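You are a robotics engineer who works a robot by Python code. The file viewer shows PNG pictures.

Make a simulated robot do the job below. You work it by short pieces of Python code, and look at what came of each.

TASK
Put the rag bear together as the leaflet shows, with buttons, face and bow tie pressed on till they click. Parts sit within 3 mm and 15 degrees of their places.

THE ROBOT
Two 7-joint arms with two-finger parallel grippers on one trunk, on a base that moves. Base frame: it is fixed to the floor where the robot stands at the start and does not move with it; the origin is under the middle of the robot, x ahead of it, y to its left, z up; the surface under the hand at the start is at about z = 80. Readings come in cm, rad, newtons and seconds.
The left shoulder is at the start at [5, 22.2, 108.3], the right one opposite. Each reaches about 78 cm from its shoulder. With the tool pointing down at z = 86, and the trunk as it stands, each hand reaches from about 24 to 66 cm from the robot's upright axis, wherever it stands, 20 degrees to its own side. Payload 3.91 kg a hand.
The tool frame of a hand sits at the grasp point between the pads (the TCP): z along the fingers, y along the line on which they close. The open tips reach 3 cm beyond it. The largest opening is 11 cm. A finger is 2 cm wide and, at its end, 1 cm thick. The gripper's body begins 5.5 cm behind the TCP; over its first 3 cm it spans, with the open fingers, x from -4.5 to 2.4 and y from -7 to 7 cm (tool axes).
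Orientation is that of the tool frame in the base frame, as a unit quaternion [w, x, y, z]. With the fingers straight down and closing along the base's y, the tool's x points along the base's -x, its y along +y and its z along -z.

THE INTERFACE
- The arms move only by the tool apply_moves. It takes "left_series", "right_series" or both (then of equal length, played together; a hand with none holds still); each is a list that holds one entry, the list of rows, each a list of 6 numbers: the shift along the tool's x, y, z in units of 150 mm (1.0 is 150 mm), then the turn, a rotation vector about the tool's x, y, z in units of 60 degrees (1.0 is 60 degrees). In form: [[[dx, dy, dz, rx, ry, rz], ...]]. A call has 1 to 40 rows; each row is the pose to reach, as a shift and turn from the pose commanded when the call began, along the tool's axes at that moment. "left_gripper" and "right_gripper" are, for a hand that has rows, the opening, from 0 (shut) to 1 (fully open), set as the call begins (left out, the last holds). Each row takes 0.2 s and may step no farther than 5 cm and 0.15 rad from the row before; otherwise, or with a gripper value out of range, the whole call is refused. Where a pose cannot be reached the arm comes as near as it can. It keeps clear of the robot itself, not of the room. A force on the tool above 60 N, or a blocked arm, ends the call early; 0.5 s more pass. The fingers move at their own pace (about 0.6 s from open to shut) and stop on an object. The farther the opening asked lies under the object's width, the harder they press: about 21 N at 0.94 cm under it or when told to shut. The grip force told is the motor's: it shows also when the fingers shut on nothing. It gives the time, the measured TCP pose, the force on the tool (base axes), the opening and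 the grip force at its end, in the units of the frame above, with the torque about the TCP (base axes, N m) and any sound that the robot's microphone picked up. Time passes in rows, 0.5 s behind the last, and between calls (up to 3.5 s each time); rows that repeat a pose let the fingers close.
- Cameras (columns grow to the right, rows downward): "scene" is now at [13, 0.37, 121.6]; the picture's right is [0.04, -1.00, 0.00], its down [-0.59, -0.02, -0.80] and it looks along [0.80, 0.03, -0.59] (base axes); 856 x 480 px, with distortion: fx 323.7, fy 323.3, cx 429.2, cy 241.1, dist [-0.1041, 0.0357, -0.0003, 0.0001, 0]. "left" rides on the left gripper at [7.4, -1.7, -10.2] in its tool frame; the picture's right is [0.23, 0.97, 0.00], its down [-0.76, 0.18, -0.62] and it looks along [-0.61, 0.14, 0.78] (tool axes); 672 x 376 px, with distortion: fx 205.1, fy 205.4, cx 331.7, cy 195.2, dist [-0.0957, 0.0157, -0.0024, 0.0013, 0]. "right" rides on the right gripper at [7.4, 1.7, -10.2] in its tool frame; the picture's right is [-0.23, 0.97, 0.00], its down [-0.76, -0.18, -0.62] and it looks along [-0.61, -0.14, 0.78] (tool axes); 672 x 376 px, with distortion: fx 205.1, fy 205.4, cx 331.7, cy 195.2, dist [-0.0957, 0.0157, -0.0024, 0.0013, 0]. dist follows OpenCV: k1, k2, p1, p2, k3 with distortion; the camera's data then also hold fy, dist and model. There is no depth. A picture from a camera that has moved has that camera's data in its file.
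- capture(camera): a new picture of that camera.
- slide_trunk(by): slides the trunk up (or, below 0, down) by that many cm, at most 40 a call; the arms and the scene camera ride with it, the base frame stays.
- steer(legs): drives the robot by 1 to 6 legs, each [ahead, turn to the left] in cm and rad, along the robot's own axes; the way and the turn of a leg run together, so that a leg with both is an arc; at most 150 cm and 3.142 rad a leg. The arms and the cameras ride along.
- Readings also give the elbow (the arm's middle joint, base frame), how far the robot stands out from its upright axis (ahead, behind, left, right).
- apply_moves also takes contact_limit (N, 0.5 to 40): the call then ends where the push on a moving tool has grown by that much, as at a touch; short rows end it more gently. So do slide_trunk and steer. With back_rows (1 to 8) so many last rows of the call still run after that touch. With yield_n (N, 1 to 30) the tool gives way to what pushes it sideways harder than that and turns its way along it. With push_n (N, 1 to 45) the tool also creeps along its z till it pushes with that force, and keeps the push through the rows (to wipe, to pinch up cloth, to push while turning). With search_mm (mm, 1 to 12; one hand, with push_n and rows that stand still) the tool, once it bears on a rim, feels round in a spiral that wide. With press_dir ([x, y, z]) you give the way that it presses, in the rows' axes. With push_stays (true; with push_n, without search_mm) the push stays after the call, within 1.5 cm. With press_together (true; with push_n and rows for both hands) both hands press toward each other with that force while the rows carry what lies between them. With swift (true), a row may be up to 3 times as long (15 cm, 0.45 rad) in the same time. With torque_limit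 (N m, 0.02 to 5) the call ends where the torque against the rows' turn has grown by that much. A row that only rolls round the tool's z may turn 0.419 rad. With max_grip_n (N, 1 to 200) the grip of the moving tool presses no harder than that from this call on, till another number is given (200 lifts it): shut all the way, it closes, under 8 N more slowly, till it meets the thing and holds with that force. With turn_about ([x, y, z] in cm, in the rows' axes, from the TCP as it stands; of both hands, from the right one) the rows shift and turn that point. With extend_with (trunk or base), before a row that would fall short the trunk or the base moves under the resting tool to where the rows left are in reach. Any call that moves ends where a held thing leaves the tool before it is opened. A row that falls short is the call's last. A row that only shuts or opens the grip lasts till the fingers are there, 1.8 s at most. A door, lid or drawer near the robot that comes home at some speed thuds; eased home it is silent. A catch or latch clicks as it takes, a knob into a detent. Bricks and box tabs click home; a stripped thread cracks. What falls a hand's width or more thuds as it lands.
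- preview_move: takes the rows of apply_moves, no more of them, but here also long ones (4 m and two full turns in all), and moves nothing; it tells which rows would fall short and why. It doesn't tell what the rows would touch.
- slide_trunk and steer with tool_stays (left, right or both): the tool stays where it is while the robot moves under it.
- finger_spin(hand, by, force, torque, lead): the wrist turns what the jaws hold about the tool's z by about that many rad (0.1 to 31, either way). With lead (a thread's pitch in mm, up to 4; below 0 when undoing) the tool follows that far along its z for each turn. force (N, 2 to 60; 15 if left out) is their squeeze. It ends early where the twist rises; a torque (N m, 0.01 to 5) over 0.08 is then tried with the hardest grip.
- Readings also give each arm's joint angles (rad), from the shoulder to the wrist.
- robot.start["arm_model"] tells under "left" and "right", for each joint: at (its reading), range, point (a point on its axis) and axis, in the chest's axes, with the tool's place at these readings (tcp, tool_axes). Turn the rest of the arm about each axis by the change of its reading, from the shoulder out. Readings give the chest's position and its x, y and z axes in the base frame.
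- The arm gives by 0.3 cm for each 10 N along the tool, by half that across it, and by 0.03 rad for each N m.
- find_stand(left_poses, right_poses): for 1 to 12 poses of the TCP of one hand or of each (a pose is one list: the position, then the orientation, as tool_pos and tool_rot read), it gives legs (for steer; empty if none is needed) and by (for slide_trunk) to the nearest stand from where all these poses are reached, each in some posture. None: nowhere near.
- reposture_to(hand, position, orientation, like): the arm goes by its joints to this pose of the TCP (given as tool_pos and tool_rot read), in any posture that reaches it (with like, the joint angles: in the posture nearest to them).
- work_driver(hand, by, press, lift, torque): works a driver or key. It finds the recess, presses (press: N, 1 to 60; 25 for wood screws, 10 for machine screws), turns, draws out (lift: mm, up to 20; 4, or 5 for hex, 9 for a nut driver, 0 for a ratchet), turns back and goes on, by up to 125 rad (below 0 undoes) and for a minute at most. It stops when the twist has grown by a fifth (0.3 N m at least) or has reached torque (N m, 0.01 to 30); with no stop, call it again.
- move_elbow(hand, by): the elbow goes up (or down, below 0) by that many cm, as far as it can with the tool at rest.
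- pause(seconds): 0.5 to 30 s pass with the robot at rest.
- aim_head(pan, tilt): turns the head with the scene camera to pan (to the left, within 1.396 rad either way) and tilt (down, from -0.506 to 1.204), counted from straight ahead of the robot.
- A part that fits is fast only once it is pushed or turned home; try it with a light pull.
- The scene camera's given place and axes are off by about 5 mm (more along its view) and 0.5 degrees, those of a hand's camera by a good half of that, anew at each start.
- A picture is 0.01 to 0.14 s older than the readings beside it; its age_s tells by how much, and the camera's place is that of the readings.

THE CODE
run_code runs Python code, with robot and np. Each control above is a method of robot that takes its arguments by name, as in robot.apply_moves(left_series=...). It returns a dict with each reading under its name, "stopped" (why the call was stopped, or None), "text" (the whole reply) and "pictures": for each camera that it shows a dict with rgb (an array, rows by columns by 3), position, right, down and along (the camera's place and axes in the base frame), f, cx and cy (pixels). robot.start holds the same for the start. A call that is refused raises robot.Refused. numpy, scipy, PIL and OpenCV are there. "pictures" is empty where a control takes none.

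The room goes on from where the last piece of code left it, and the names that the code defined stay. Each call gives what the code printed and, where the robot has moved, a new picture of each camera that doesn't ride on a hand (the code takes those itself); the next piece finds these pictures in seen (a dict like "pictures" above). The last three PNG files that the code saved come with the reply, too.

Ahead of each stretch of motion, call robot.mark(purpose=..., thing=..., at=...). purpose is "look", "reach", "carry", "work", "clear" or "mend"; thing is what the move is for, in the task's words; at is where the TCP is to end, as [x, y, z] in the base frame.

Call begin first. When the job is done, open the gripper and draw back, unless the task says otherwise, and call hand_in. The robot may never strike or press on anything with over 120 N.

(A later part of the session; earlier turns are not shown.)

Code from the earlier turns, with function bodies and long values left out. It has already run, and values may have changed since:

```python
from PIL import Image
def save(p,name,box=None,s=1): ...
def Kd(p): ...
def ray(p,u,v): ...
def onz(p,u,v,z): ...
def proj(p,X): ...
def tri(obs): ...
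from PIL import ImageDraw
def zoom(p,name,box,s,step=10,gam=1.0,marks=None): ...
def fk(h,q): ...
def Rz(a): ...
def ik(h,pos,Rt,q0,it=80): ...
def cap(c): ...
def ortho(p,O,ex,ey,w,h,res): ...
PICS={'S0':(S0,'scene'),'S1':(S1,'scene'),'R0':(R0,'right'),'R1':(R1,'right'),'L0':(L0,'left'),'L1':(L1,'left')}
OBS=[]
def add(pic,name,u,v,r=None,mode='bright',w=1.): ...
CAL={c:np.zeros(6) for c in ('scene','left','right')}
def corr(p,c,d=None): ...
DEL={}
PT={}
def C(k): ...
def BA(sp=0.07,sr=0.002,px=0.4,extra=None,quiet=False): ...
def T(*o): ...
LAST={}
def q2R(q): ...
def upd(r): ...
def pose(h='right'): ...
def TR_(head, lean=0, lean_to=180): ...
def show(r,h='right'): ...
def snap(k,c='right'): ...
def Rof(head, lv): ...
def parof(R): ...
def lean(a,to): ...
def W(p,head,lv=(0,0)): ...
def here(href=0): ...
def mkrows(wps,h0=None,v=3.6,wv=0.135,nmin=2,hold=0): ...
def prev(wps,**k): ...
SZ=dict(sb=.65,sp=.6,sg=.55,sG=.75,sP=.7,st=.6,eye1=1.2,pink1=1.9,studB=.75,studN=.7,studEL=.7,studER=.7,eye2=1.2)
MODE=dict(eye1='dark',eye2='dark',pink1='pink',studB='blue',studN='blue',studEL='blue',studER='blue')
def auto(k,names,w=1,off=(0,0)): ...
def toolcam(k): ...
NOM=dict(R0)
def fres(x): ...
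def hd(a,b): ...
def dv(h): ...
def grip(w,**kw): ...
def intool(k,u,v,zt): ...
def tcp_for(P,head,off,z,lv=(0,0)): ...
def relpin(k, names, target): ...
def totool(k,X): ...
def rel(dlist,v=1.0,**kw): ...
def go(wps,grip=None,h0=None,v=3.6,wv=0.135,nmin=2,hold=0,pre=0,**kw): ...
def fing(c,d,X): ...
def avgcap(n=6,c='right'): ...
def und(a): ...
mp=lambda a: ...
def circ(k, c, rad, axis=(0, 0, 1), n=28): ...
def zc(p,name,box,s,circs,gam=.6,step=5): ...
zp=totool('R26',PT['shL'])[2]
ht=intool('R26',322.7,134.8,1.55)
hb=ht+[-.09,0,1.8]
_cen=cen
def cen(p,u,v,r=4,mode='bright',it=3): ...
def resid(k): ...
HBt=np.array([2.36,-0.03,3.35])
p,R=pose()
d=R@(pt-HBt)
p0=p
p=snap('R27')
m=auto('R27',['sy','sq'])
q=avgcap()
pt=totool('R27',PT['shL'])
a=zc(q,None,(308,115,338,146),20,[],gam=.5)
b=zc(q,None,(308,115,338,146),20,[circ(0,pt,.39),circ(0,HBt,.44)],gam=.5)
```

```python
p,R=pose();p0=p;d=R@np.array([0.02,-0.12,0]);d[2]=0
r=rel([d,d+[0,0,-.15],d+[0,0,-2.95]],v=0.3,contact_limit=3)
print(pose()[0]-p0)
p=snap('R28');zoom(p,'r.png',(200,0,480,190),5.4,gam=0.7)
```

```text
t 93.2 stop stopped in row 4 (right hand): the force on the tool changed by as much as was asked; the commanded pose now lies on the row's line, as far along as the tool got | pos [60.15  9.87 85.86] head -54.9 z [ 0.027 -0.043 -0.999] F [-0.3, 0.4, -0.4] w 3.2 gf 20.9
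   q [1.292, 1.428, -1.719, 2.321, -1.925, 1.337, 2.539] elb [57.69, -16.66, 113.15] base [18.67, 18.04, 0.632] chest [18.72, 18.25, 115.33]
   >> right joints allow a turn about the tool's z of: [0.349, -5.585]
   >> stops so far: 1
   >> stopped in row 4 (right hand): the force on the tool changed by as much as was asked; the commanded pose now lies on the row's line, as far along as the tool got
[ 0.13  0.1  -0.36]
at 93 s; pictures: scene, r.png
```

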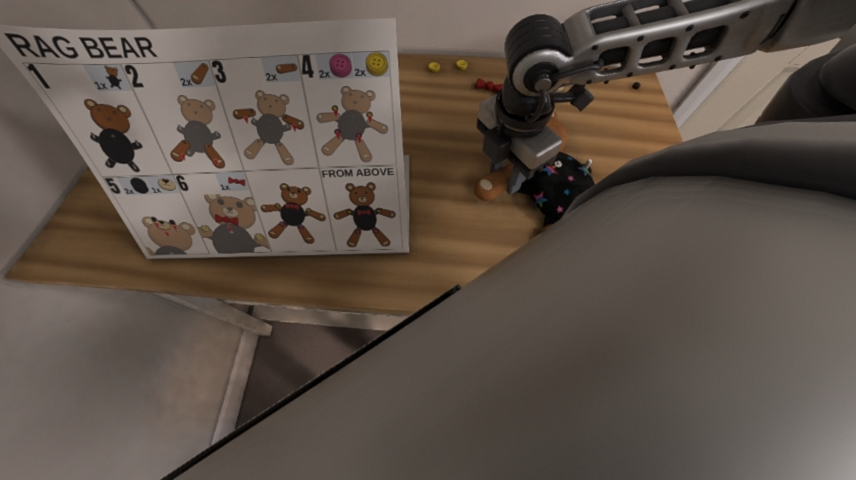

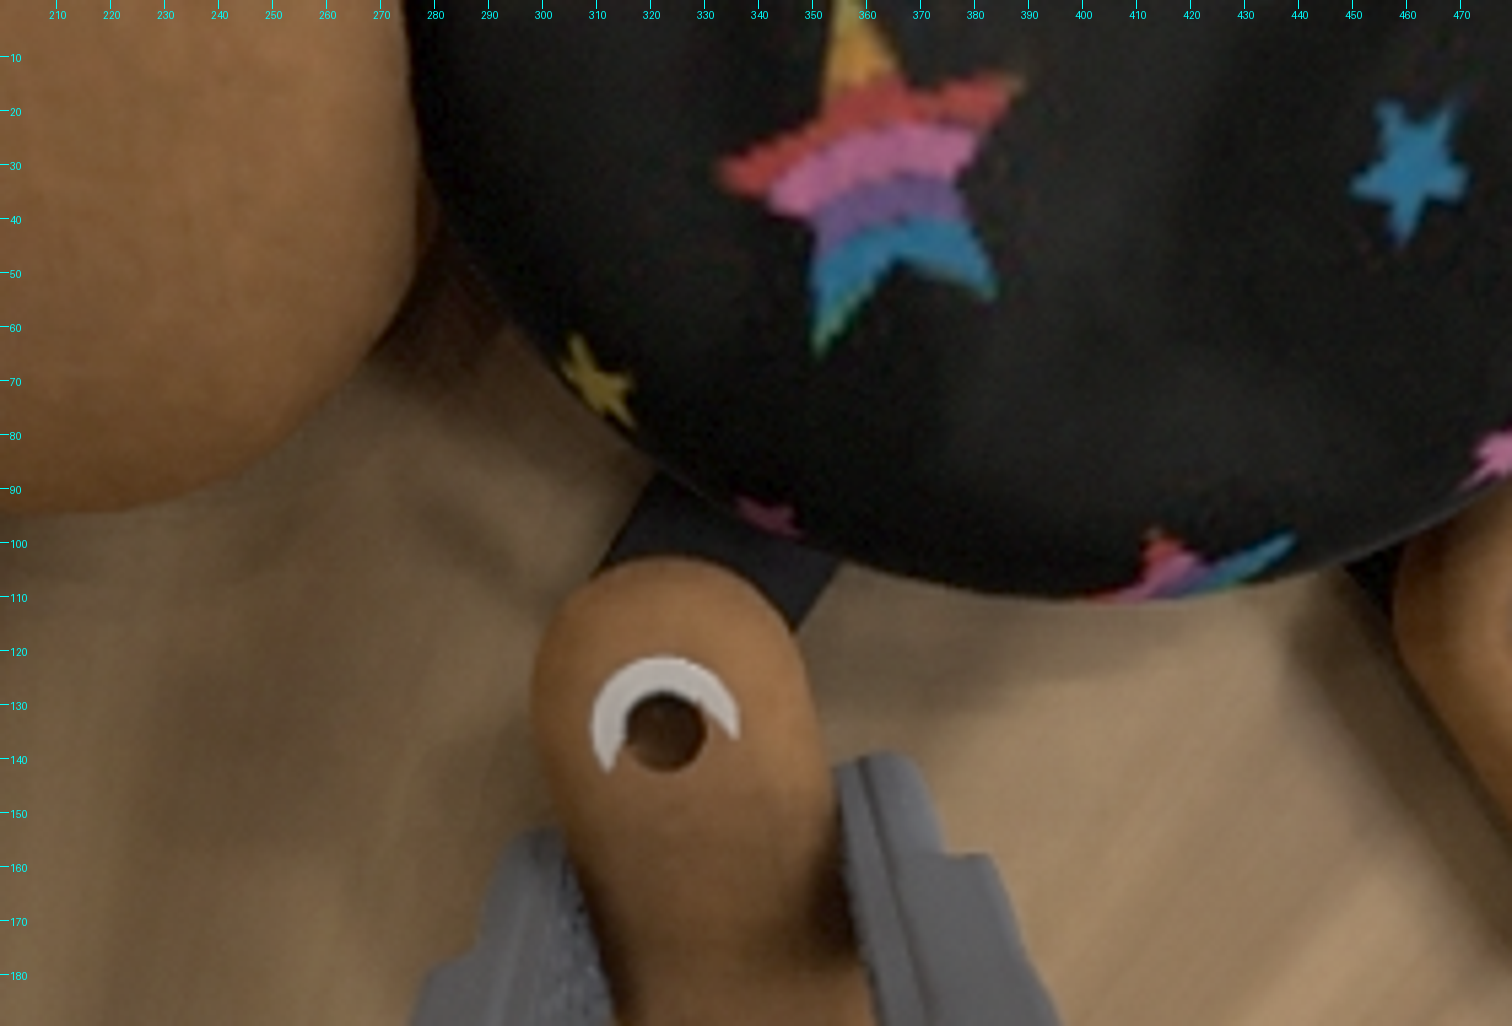

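```python
q=avgcap();PICS['R28']=(q,'right')
SZ['sb']=.75
auto('R28',['sy','sq','sb'],off=(4,-1));BA(sp=0.12,sr=0.003,extra=fing,quiet=True)
pt=totool('R28',PT['shL']);print(resid('R28'),pt,totool('R27',PT['shL']))
a=zc(q,None,(308,115,338,146),20,[],gam=.4);b=zc(q,None,(308,115,338,146),20,[circ(0,pt,.39),circ(0,HBt,.44)],gam=.4)
Image.fromarray(np.hstack([np.array(a),np.array(b)])).save('r.png')
```

```text
sy -1.5 -0.4; sq -1.4 -0.2; sb -1.5 -1.1; 
[('sy', [310.0, 70.2], [-0.0, -0.0]), ('sq', [342.2, 95.5], [-0.2, -0.1]), ('sb', [461.1, 30.6], [0.1, 0.1])] [ 2.40782281 -0.03028598  3.10372202] [ 2.40404313 -0.15834169  3.41327434]
at 93 s; pictures: r.png
```

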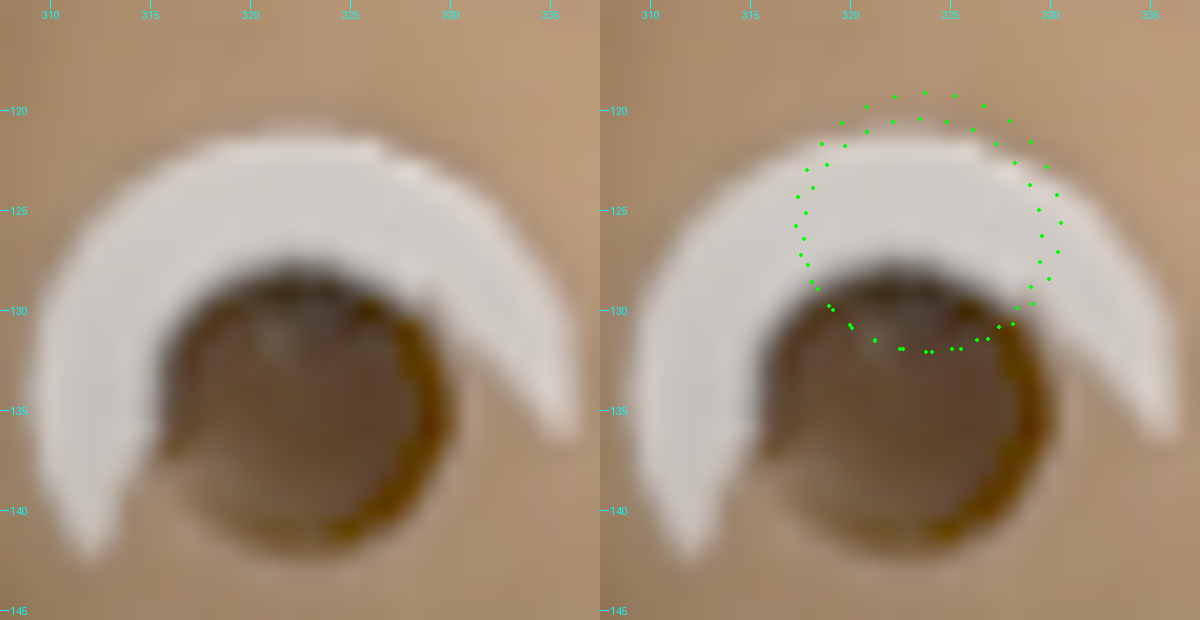

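```python
def wiggle(push,rad=0.08,n=10,c=(0,0),per=5,tail=2,**kw):
    p0,R=pose();rows=[]
    for i in range(n):
        a=np.pi+2*np.pi*i/per;d=R@np.array([c[0]+rad*np.cos(a),c[1]+rad*np.sin(a),0]);d[2]=0
        rows.append(np.r_[R.T@d/15,0,0,0].round(6).tolist())
    d=R@np.array([c[0],c[1],0]);d[2]=0
    rows+=[np.r_[R.T@d/15,0,0,0].round(6).tolist()]*tail
    r=upd(robot.apply_moves(right_series=[rows],push_n=push,press_dir=(R.T@[0,0,-1.]).round(4).tolist(),**kw));show(r);print('moved',(pose()[0]-p0).round(2));return r
wiggle(2.5,c=(-0.03,0))
p=snap('R29');zoom(p,'r.png',(200,0,480,190),5.4,gam=0.7)
```

```text
t 96.0 stop None | pos [60.04  9.83 85.06] head -54.9 z [ 0.027 -0.043 -0.999] F [0.0, 0.9, 0.4] w 3.2 gf 20.9
   q [1.272, 1.419, -1.728, 2.309, -1.948, 1.318, 2.543] elb [58.04, -16.69, 112.96] base [18.67, 18.04, 0.632] chest [18.71, 18.26, 115.33]
   >> right joints allow a turn about the tool's z of: [0.349, -5.585]
   >> stops so far: 1
moved [-0.11 -0.04 -0.8 ]
at 96 s; pictures: scene, r.png
```

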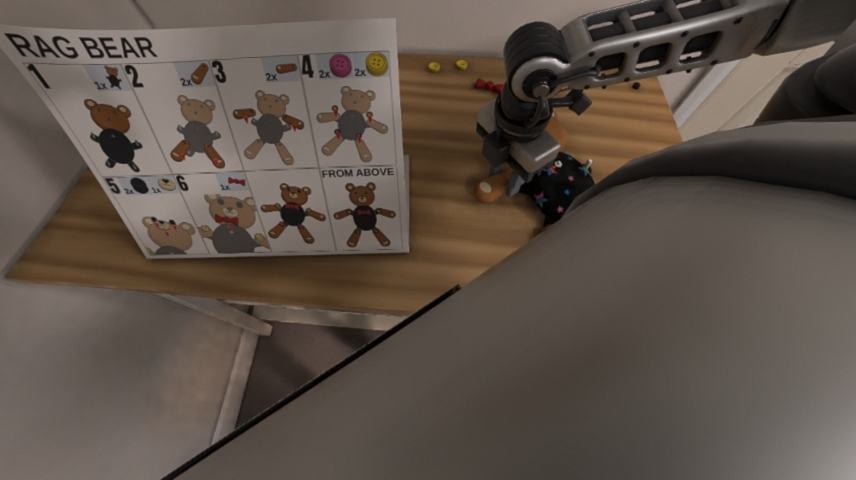

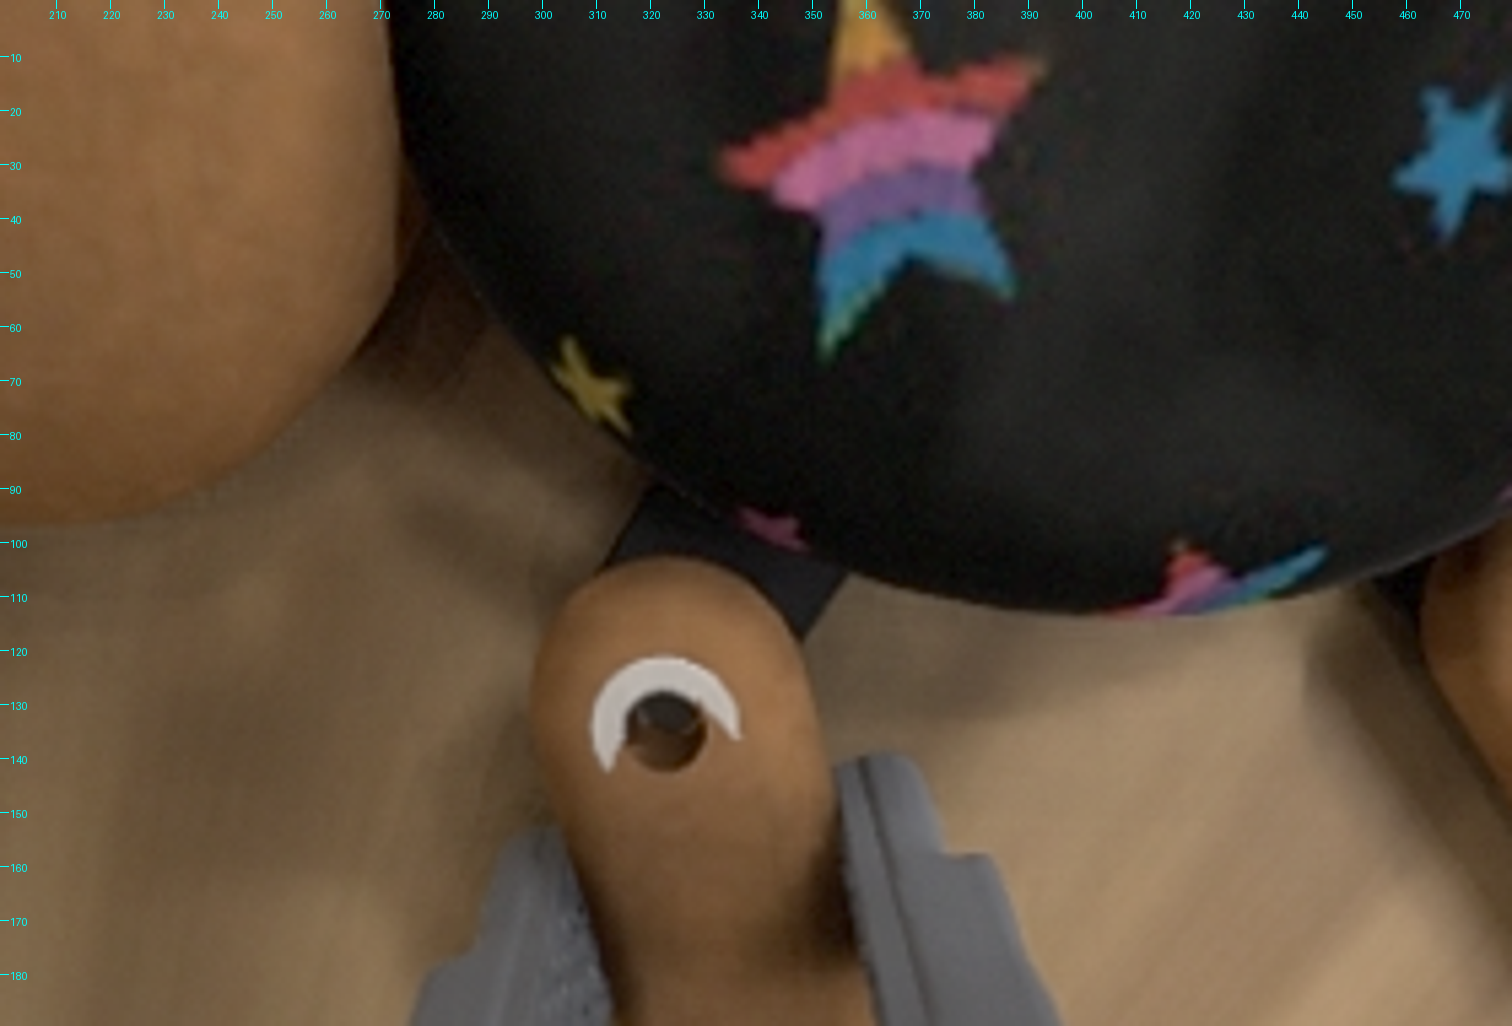

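```python
robot.mark(purpose='carry',thing='arm',at=[60.04,9.83,83.35])
p0=pose()[0]
r=rel([np.array([0,0,-1.9])],v=0.4,contact_limit=4)
print(pose()[0]-p0)
p=snap('R30');zoom(p,'r.png',(200,0,480,190),5.4,gam=0.7)
```

```text
t 97.9 stop stopped in row 7 (right hand): the force on the tool changed by as much as was asked; the commanded pose now lies on the row's line, as far along as the tool got | pos [60.11  9.96 83.6 ] head -54.9 z [ 0.025 -0.042 -0.999] F [-0.2, 0.2, 1.3] w 3.2 gf 21.0
   q [1.236, 1.398, -1.745, 2.283, -1.986, 1.281, 2.553] elb [58.3, -16.15, 112.66] base [18.67, 18.05, 0.632] chest [18.71, 18.26, 115.33]
   >> right joints allow a turn about the tool's z of: [0.349, -5.585]
   >> stops so far: 1
   >> stopped in row 7 (right hand): the force on the tool changed by as much as was asked; the commanded pose now lies on the row's line, as far along as the tool got
[ 0.07  0.13 -1.46]
at 98 s; pictures: scene, r.png
```

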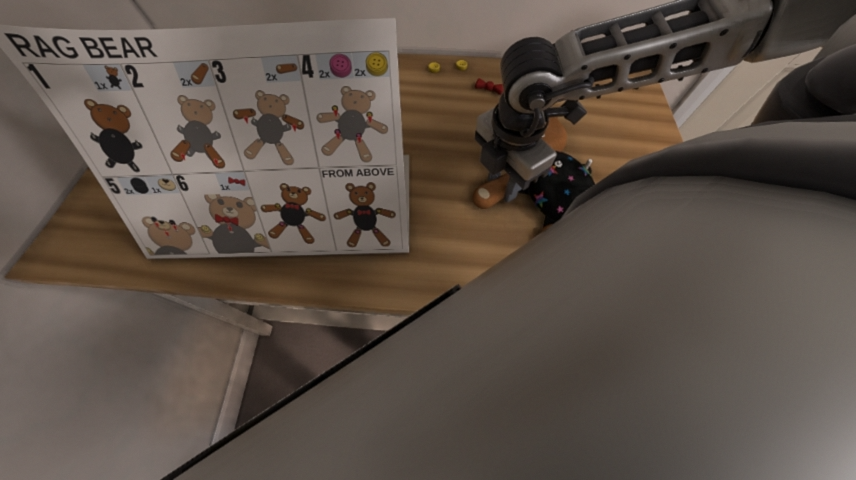

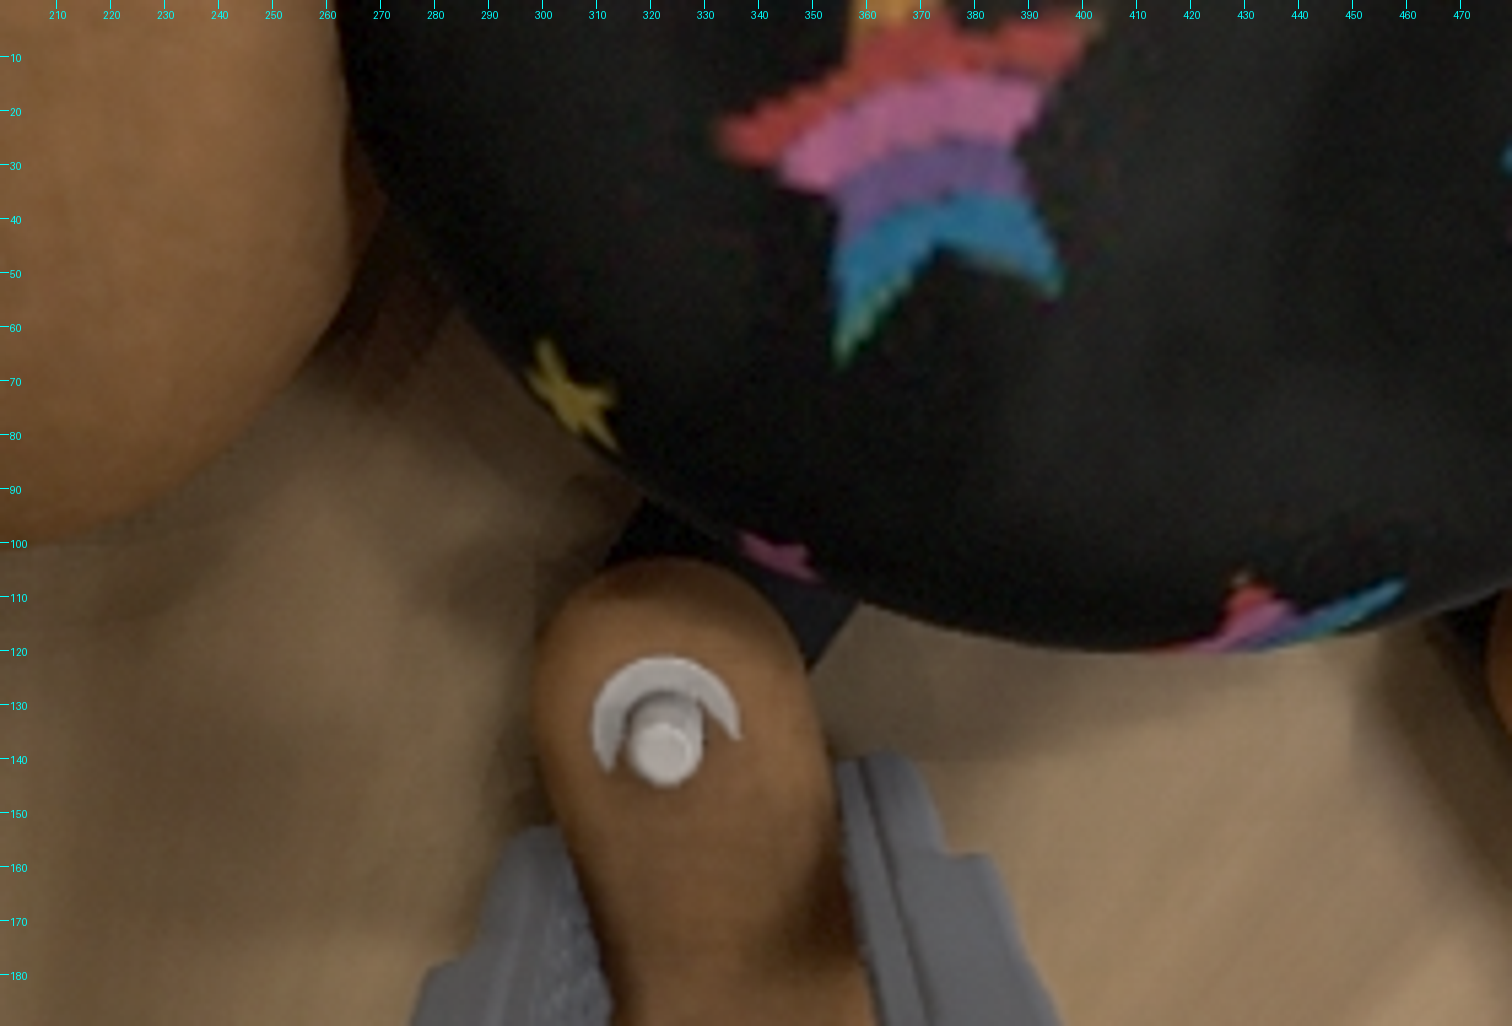

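```python
ims=[zoom(PICS['R12'][0],None,(80,220,180,340),6,gam=1.2),zoom(PICS['R13'][0],None,(50,255,150,375),6,gam=1.2)]
Image.fromarray(np.hstack([np.array(a) for a in ims])).save('r.png')
ims=[zoom(PICS['R15'][0],None,(0,200,100,320),6,gam=1.2),zoom(PICS['R24'][0],None,(170,120,270,240),6,gam=1.2)]
Image.fromarray(np.hstack([np.array(a) for a in ims])).save('a.png')
zoom(PICS['S2'][0],'l.png',(300,0,480,200),5,gam=.9)
```

```text
at 98 s; pictures: r.png, a.png, l.png
```

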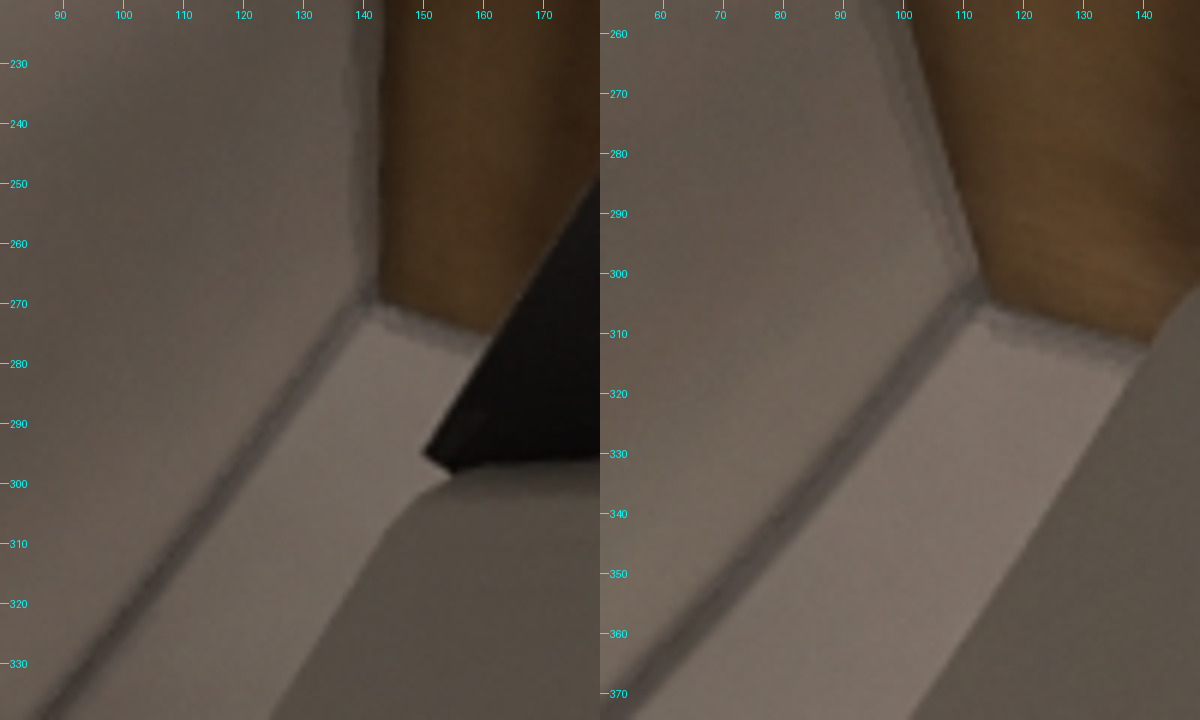

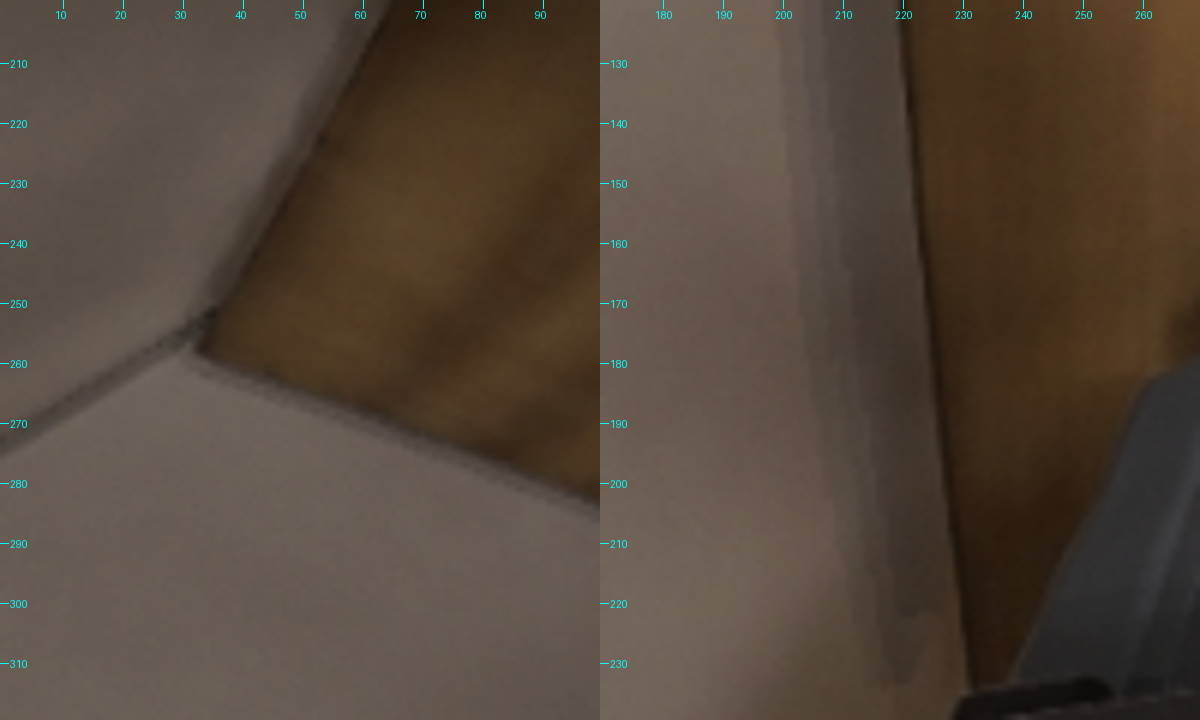

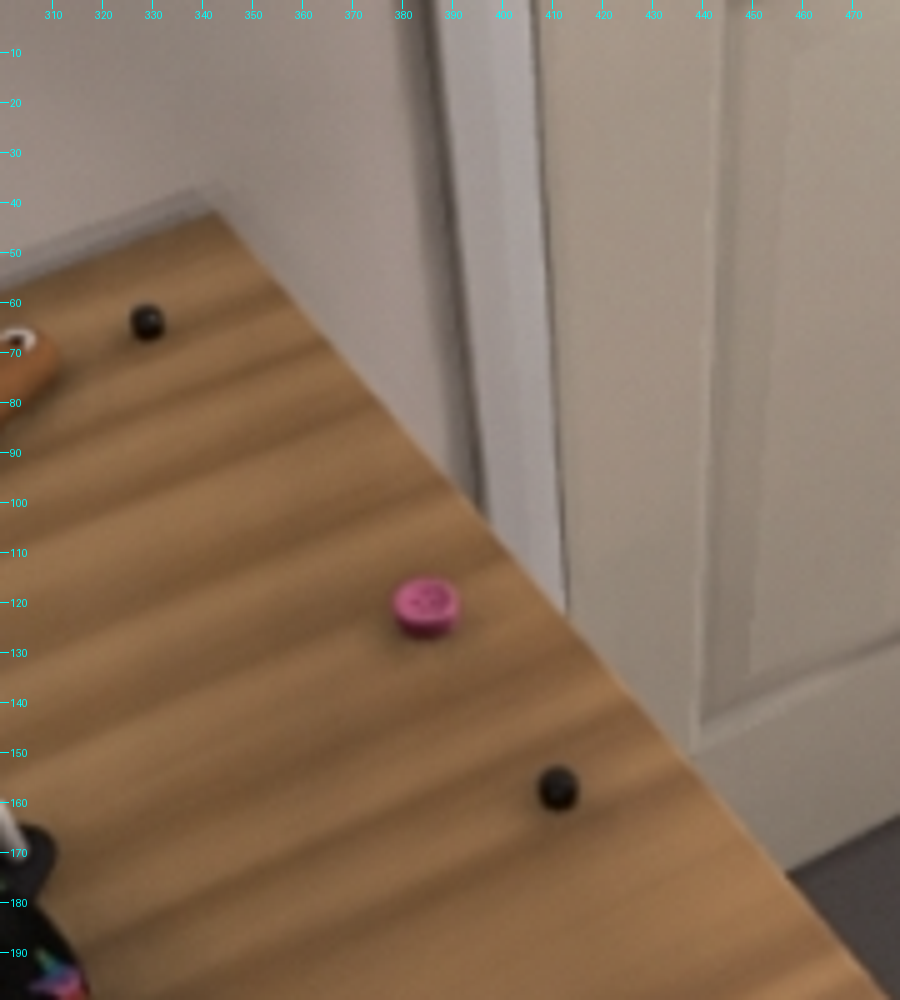

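```python
A=[];b=[]
for k,pts_ in dict(R12=[(137,272),(88,338)],R13=[(108,305),(55,370)],R15=[(30,255.5),(1,273.5)]).items():
    for u,v in pts_:
        q=C(k);r_=ray(q,u,v);n=np.array([-r_[1],r_[0]]);n/=np.linalg.norm(n);o=q['position'];A.append(n);b.append(n@o[:2])
        print(k,[ (y,round(o[0]+r_[0]/r_[1]*(y-o[1]),1)) for y in(89,91,93)])
for k,(u,v) in dict(R12=(142.5,269.5),R13=(114.5,304.5),R15=(32,258)).items(): print(k,onz(C(k),u,v,80).round(2))
print(tri([(C('R12'),142.5,269.5),(C('R13'),114.5,304.5),(C('R15'),32,258)]))
for k,pp in dict(R13=[(50,37),(75,165),(101,255)],R12=[(165,0),(149,120)],R24=[(213,5),(219.5,120),(231,230)],R23=[(167,3),(180,120)]).items():
    print(k,[onz(C(k),u,v,80).round(2)[:2].tolist() for u,v in pp])
```

```text
R12 [(89, np.float64(102.0)), (91, np.float64(102.6)), (93, np.float64(103.2))]
R12 [(89, np.float64(101.8)), (91, np.float64(102.4)), (93, np.float64(103.0))]
R13 [(89, np.float64(102.0)), (91, np.float64(102.6)), (93, np.float64(103.3))]
R13 [(89, np.float64(101.7)), (91, np.float64(102.3)), (93, np.float64(103.0))]
R15 [(89, np.float64(101.1)), (91, np.float64(101.5)), (93, np.float64(101.8))]
R15 [(89, np.float64(101.1)), (91, np.float64(101.5)), (93, np.float64(101.8))]
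R12 [100.29  85.68  80.  ]
R13 [100.02  85.5   80.  ]
R15 [99.89 85.75 80.  ]
(array([99.85376179, 84.79618288, 80.27120424]), [[1.0, -0.1], [-0.7, 0.4], [-0.7, -0.3]])
R13 [[98.03, 41.54], [98.82, 51.24], [99.08, 66.35]]
R12 [[97.76, 28.43], [98.42, 42.09]]
R24 [[95.86, -21.63], [96.1, -15.57], [96.53, -4.52]]
R23 [[96.03, -18.63], [96.89, -6.87]]
at 98 s; pictures: none, as the robot has not moved
```

```python
hL=hd(PT['armLh'],PT['armLp']);G=PT['armLh']-2.6*dv(hL);G[2]=81.1
lvL=lean(11,hL+90)+lean(10,hL+180);RL=Rof(hL,lvL);gL=G-RL@[0,0,2.85];print(hL,G,gL,lvL)
cur=here(-55)
robot.mark(purpose='clear',thing='arm',at=[61,10,89])
go([cur+[0,0,3,0,0,0],W([65,11,91.5],-25),W([82,23,95],70,lvL*.7)],grip=4.5,pre=2)
snap('S31','scene');zoom(PICS['S31'][0],'a.png',(430,90,630,240),6,gam=0.8);snap('R31')
robot.mark(purpose='reach',thing='arm',at=gL.tolist())
r=upd(robot.steer(legs=[[0,np.radians(62)-LAST['robot x, y, heading'][2]]],tool_stays='right'));show(r)
p=snap('R32');zoom(p,'r.png',(0,0,672,376),2.3,step=50,gam=0.7)
wp=[W(gL+[-2,-1.5,8],hL,lvL),W(gL+[-.3,0,3.3],hL,lvL)];prev(wp+[W(gL,hL,lvL)])
```

```text
81.60846151298236 [93.90509822 38.76157087 81.1       ] [93.29806848 38.35393825 83.85460533] [-12.34160215  -8.28763273]
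t 102.9 stop None | pos [82.1  22.98 94.83] head 70.6 z [ 0.152  0.092 -0.984] F [-0.3, -0.3, -0.2] w 4.48 gf 0.2
   q [1.527, 0.941, -1.552, 1.424, -1.691, 1.398, -0.101] elb [64.6, -4.13, 114.22] base [18.67, 18.04, 0.632] chest [18.61, 18.27, 115.05]
   >> right joints allow a turn about the tool's z of: [3.142, -2.793]
   >> stops so far: 1
t 107.6 stop None | pos [82.18 22.92 94.92] head 70.6 z [ 0.152  0.095 -0.984] F [0.6, -1.1, -0.8] w 4.48 gf 0.1
   q [1.438, 1.737, -1.506, 1.798, -1.667, 1.351, -0.063] elb [65.39, -4.4, 115.7] base [18.73, 18.43, 1.079] chest [18.61, 18.27, 115.05]
   >> stops so far: 1
9 rows: every row is in reach
at 108 s; pictures: scene, a.png, r.png
```

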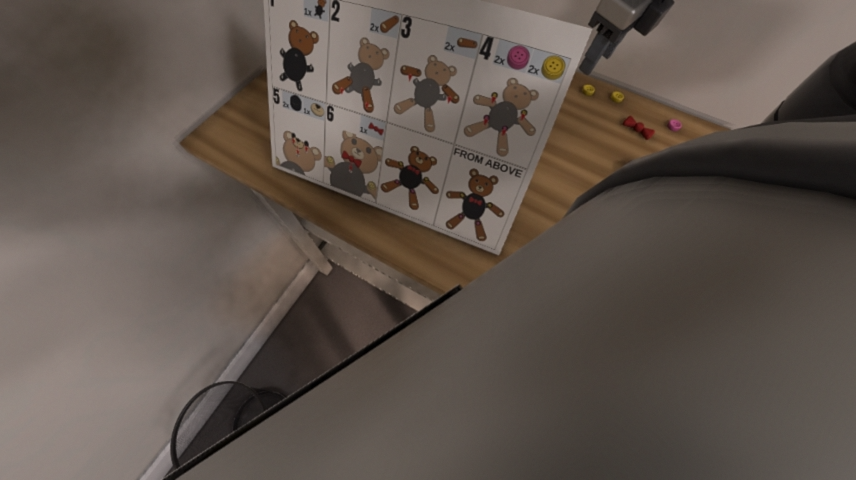

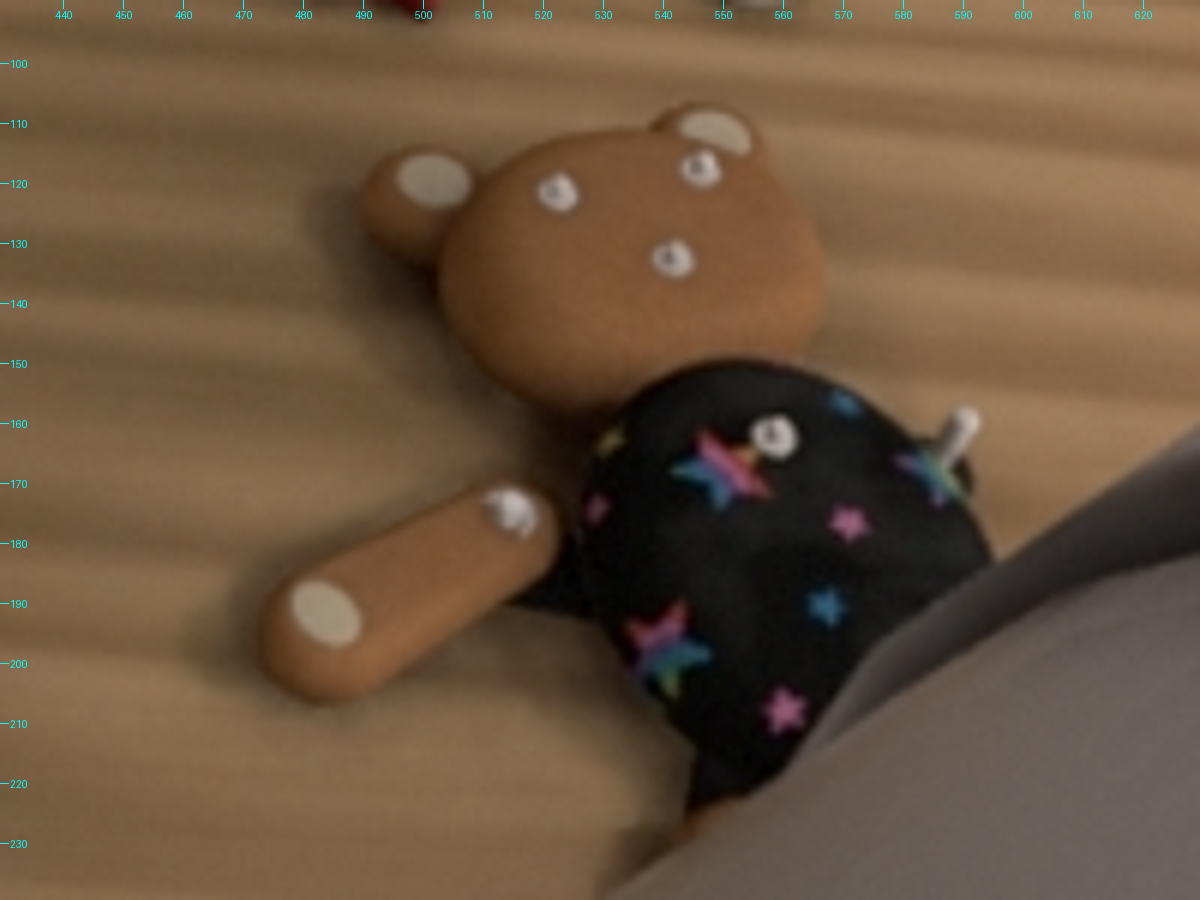

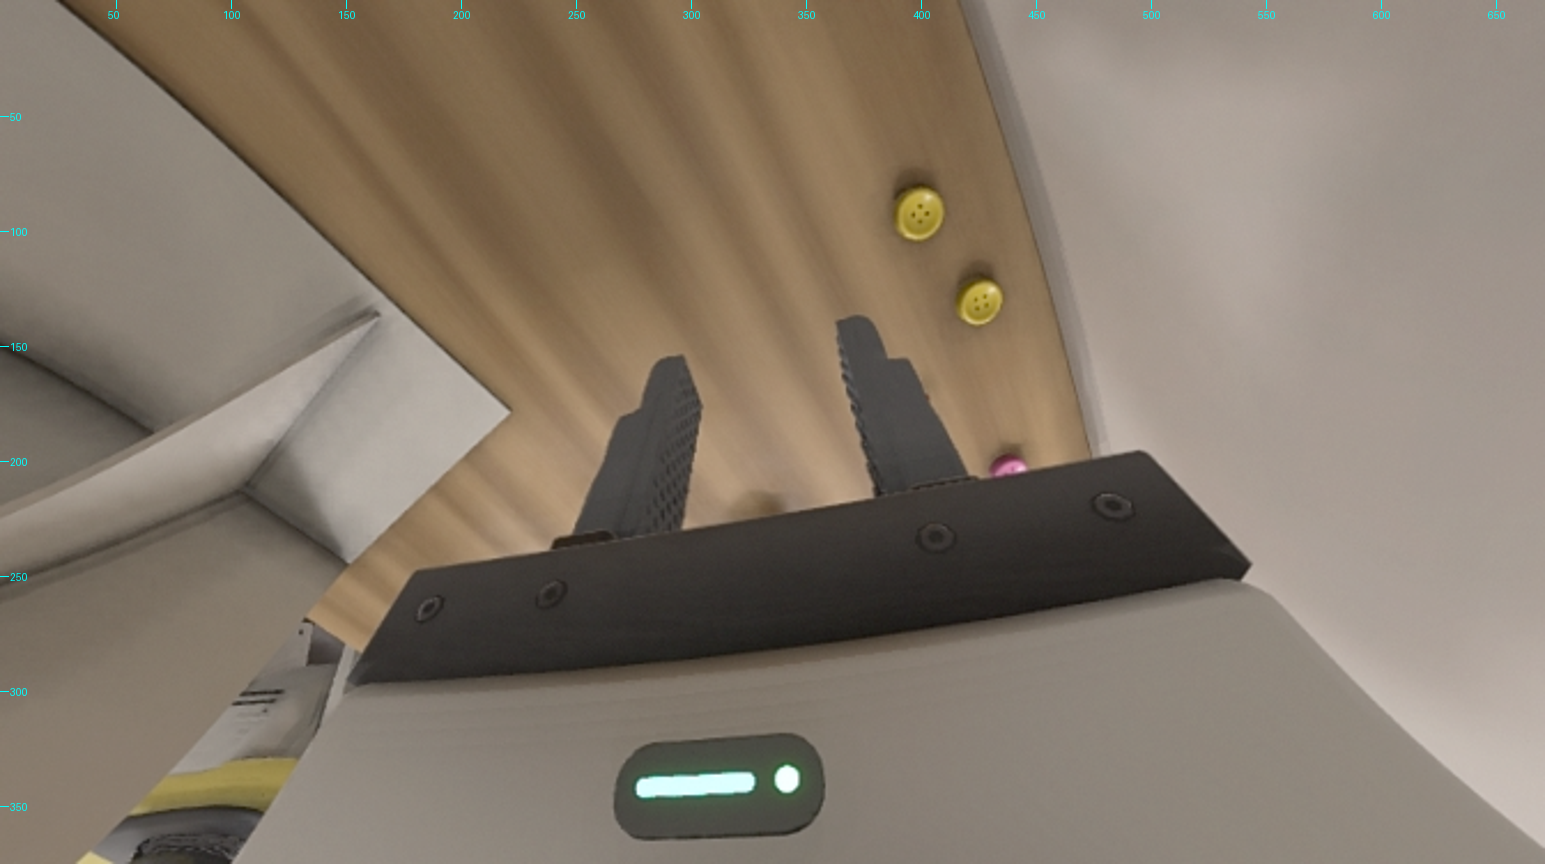

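```python
add('R32','y2',399.6,92.6,w=.7);add('R32','y1',426.3,131.7,w=.7);add('R32','leafFR',222,179,w=.3)
hov=gL-3.0*RL[:,2]
go([W(hov+[-2,-1.5,3.5],hL,lvL),W(hov,hL,lvL)],v=2.6)
p=snap('R33');zoom(p,'r.png',(150,0,550,250),3.8,step=20,gam=0.7,marks=proj(C('R33'),[PT[n] for n in('armLh','armLp','y2','y1')]))
```

```text
t 109.9 stop None | pos [92.57 37.82 86.9 ] head 82.5 z [ 0.209  0.146 -0.967] F [0.3, -0.1, -0.6] w 4.48 gf 0.0
   q [1.29, 1.089, -1.473, 0.944, -1.677, 1.126, -0.461] elb [70.13, 13.59, 111.19] base [18.73, 18.43, 1.079] chest [18.61, 18.28, 115.05]
   >> right joints allow a turn about the tool's z of: [3.316, -2.443]
   >> stops so far: 1
at 110 s; pictures: scene, r.png
```

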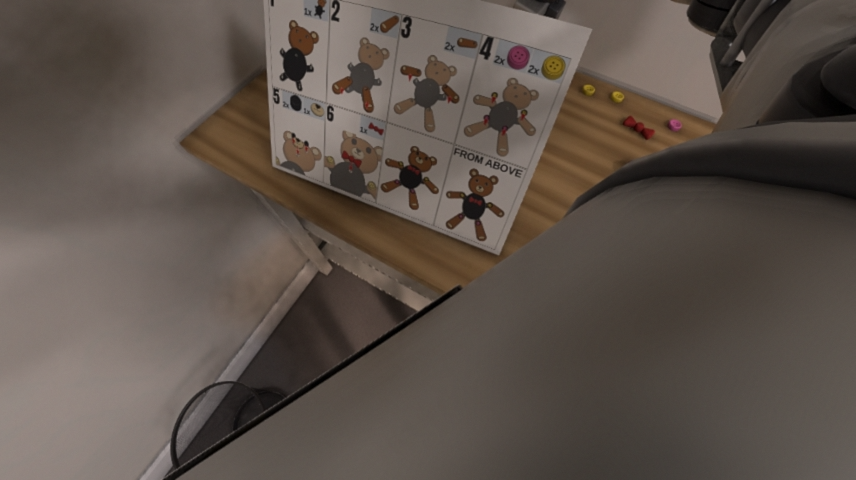

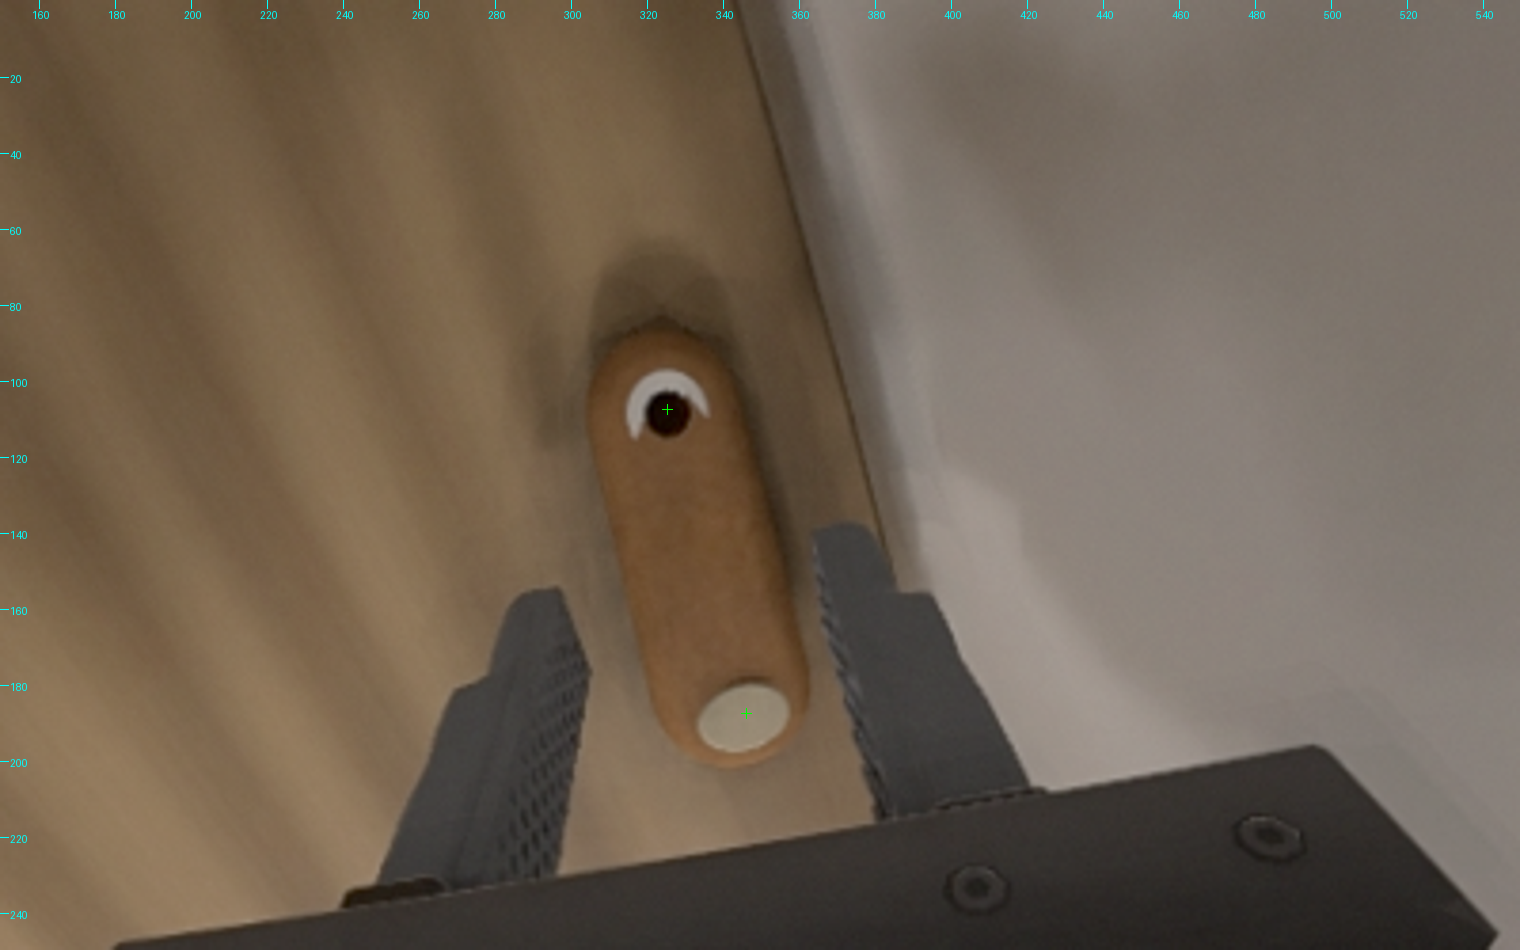

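```python
add('R33','armLh',325.3,108.4,9,'dark');add('R33','armLp',345,188.5)
BA(sp=0.12,sr=0.003,extra=fing,quiet=True)
G=PT['armLh']-2.6*dv(hd(PT['armLh'],PT['armLp']));G[2]=81.1;g=totool('R33',G);print(PT['armLh'],PT['armLp'],g,totool('R33',PT['armLh']),totool('R33',PT['armLp']))
p,R=pose();d=R@(g-[0,0,2.85]);print(d)
r=rel([d],v=0.5,contact_limit=3)
p=snap('R34');zoom(p,'r.png',(150,0,550,250),3.8,step=20,gam=0.7)
```

```text
[94.27550085 41.26971534 81.74542699] [93.29925897 34.87255138 82.4852635 ] [0.06777967 0.02261539 5.94136424] [2.7399766  0.10930593 5.7727692 ] [-3.50156992  0.3317415   3.92405819]
[ 0.67756118  0.51453617 -2.97284405]
t 111.9 stop None | pos [93.42 38.54 83.88] head 82.5 z [ 0.211  0.147 -0.966] F [-0.2, 0.0, 0.5] w 4.48 gf 0.1
   q [1.234, 1.002, -1.466, 0.792, -1.648, 1.065, -0.529] elb [69.68, 15.87, 109.44] base [18.73, 18.43, 1.08] chest [18.61, 18.27, 115.05]
   >> right joints allow a turn about the tool's z of: [3.491, -2.443]
   >> stops so far: 1
at 112 s; pictures: scene, r.png
```

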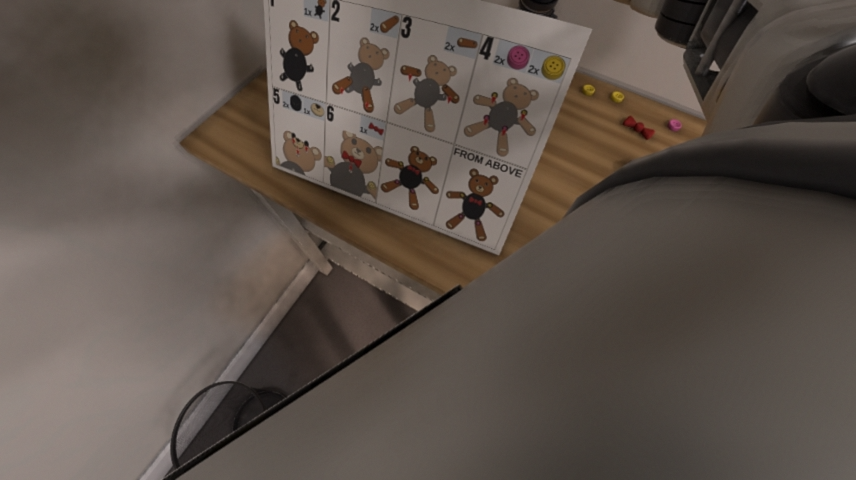

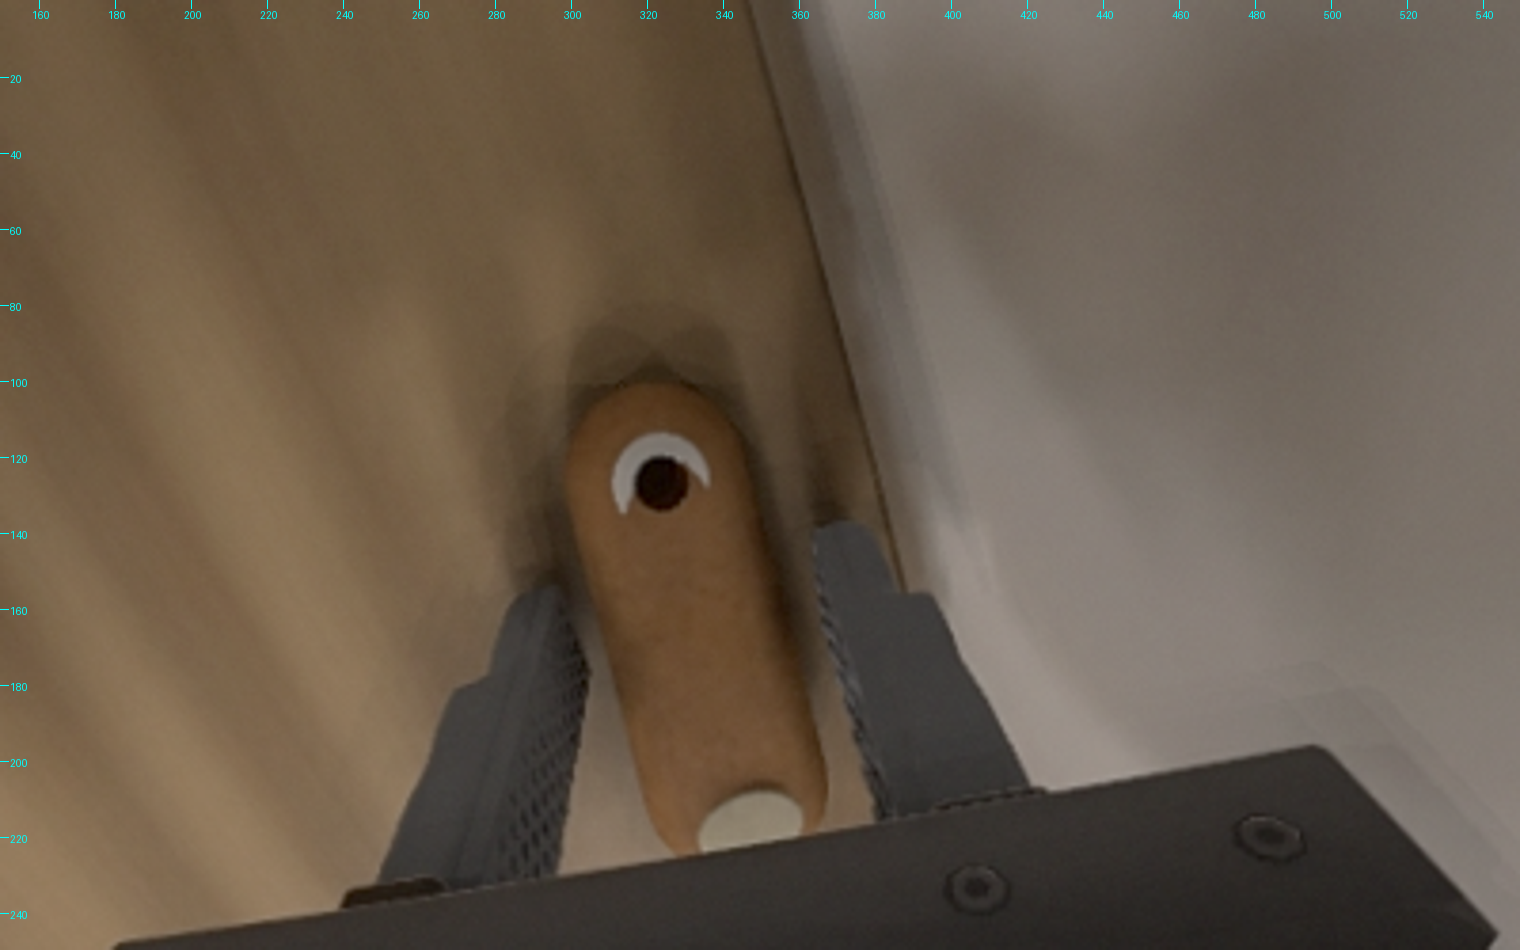

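```python
add('R34','armLh',323.6,126.7,10,'dark')
r=rel([np.array([-0.05,0,-0.2])],v=0.5,nmin=1,hold=3,grip=0)
p=snap('R35');zoom(p,'r.png',(150,0,550,250),3.8,step=20,gam=0.7)
```

```text
t 112.8 stop None | pos [93.27 38.59 83.7 ] head 82.5 z [ 0.216  0.147 -0.965] F [1.5, 0.4, 2.2] w 3.35 gf 21.0
   q [1.232, 1.007, -1.468, 0.806, -1.653, 1.058, -0.518] elb [69.91, 15.96, 109.26] base [18.73, 18.43, 1.079] chest [18.59, 18.26, 115.05]
   >> right joints allow a turn about the tool's z of: [3.491, -2.443]
   >> stops so far: 1
at 113 s; pictures: scene, r.png
```

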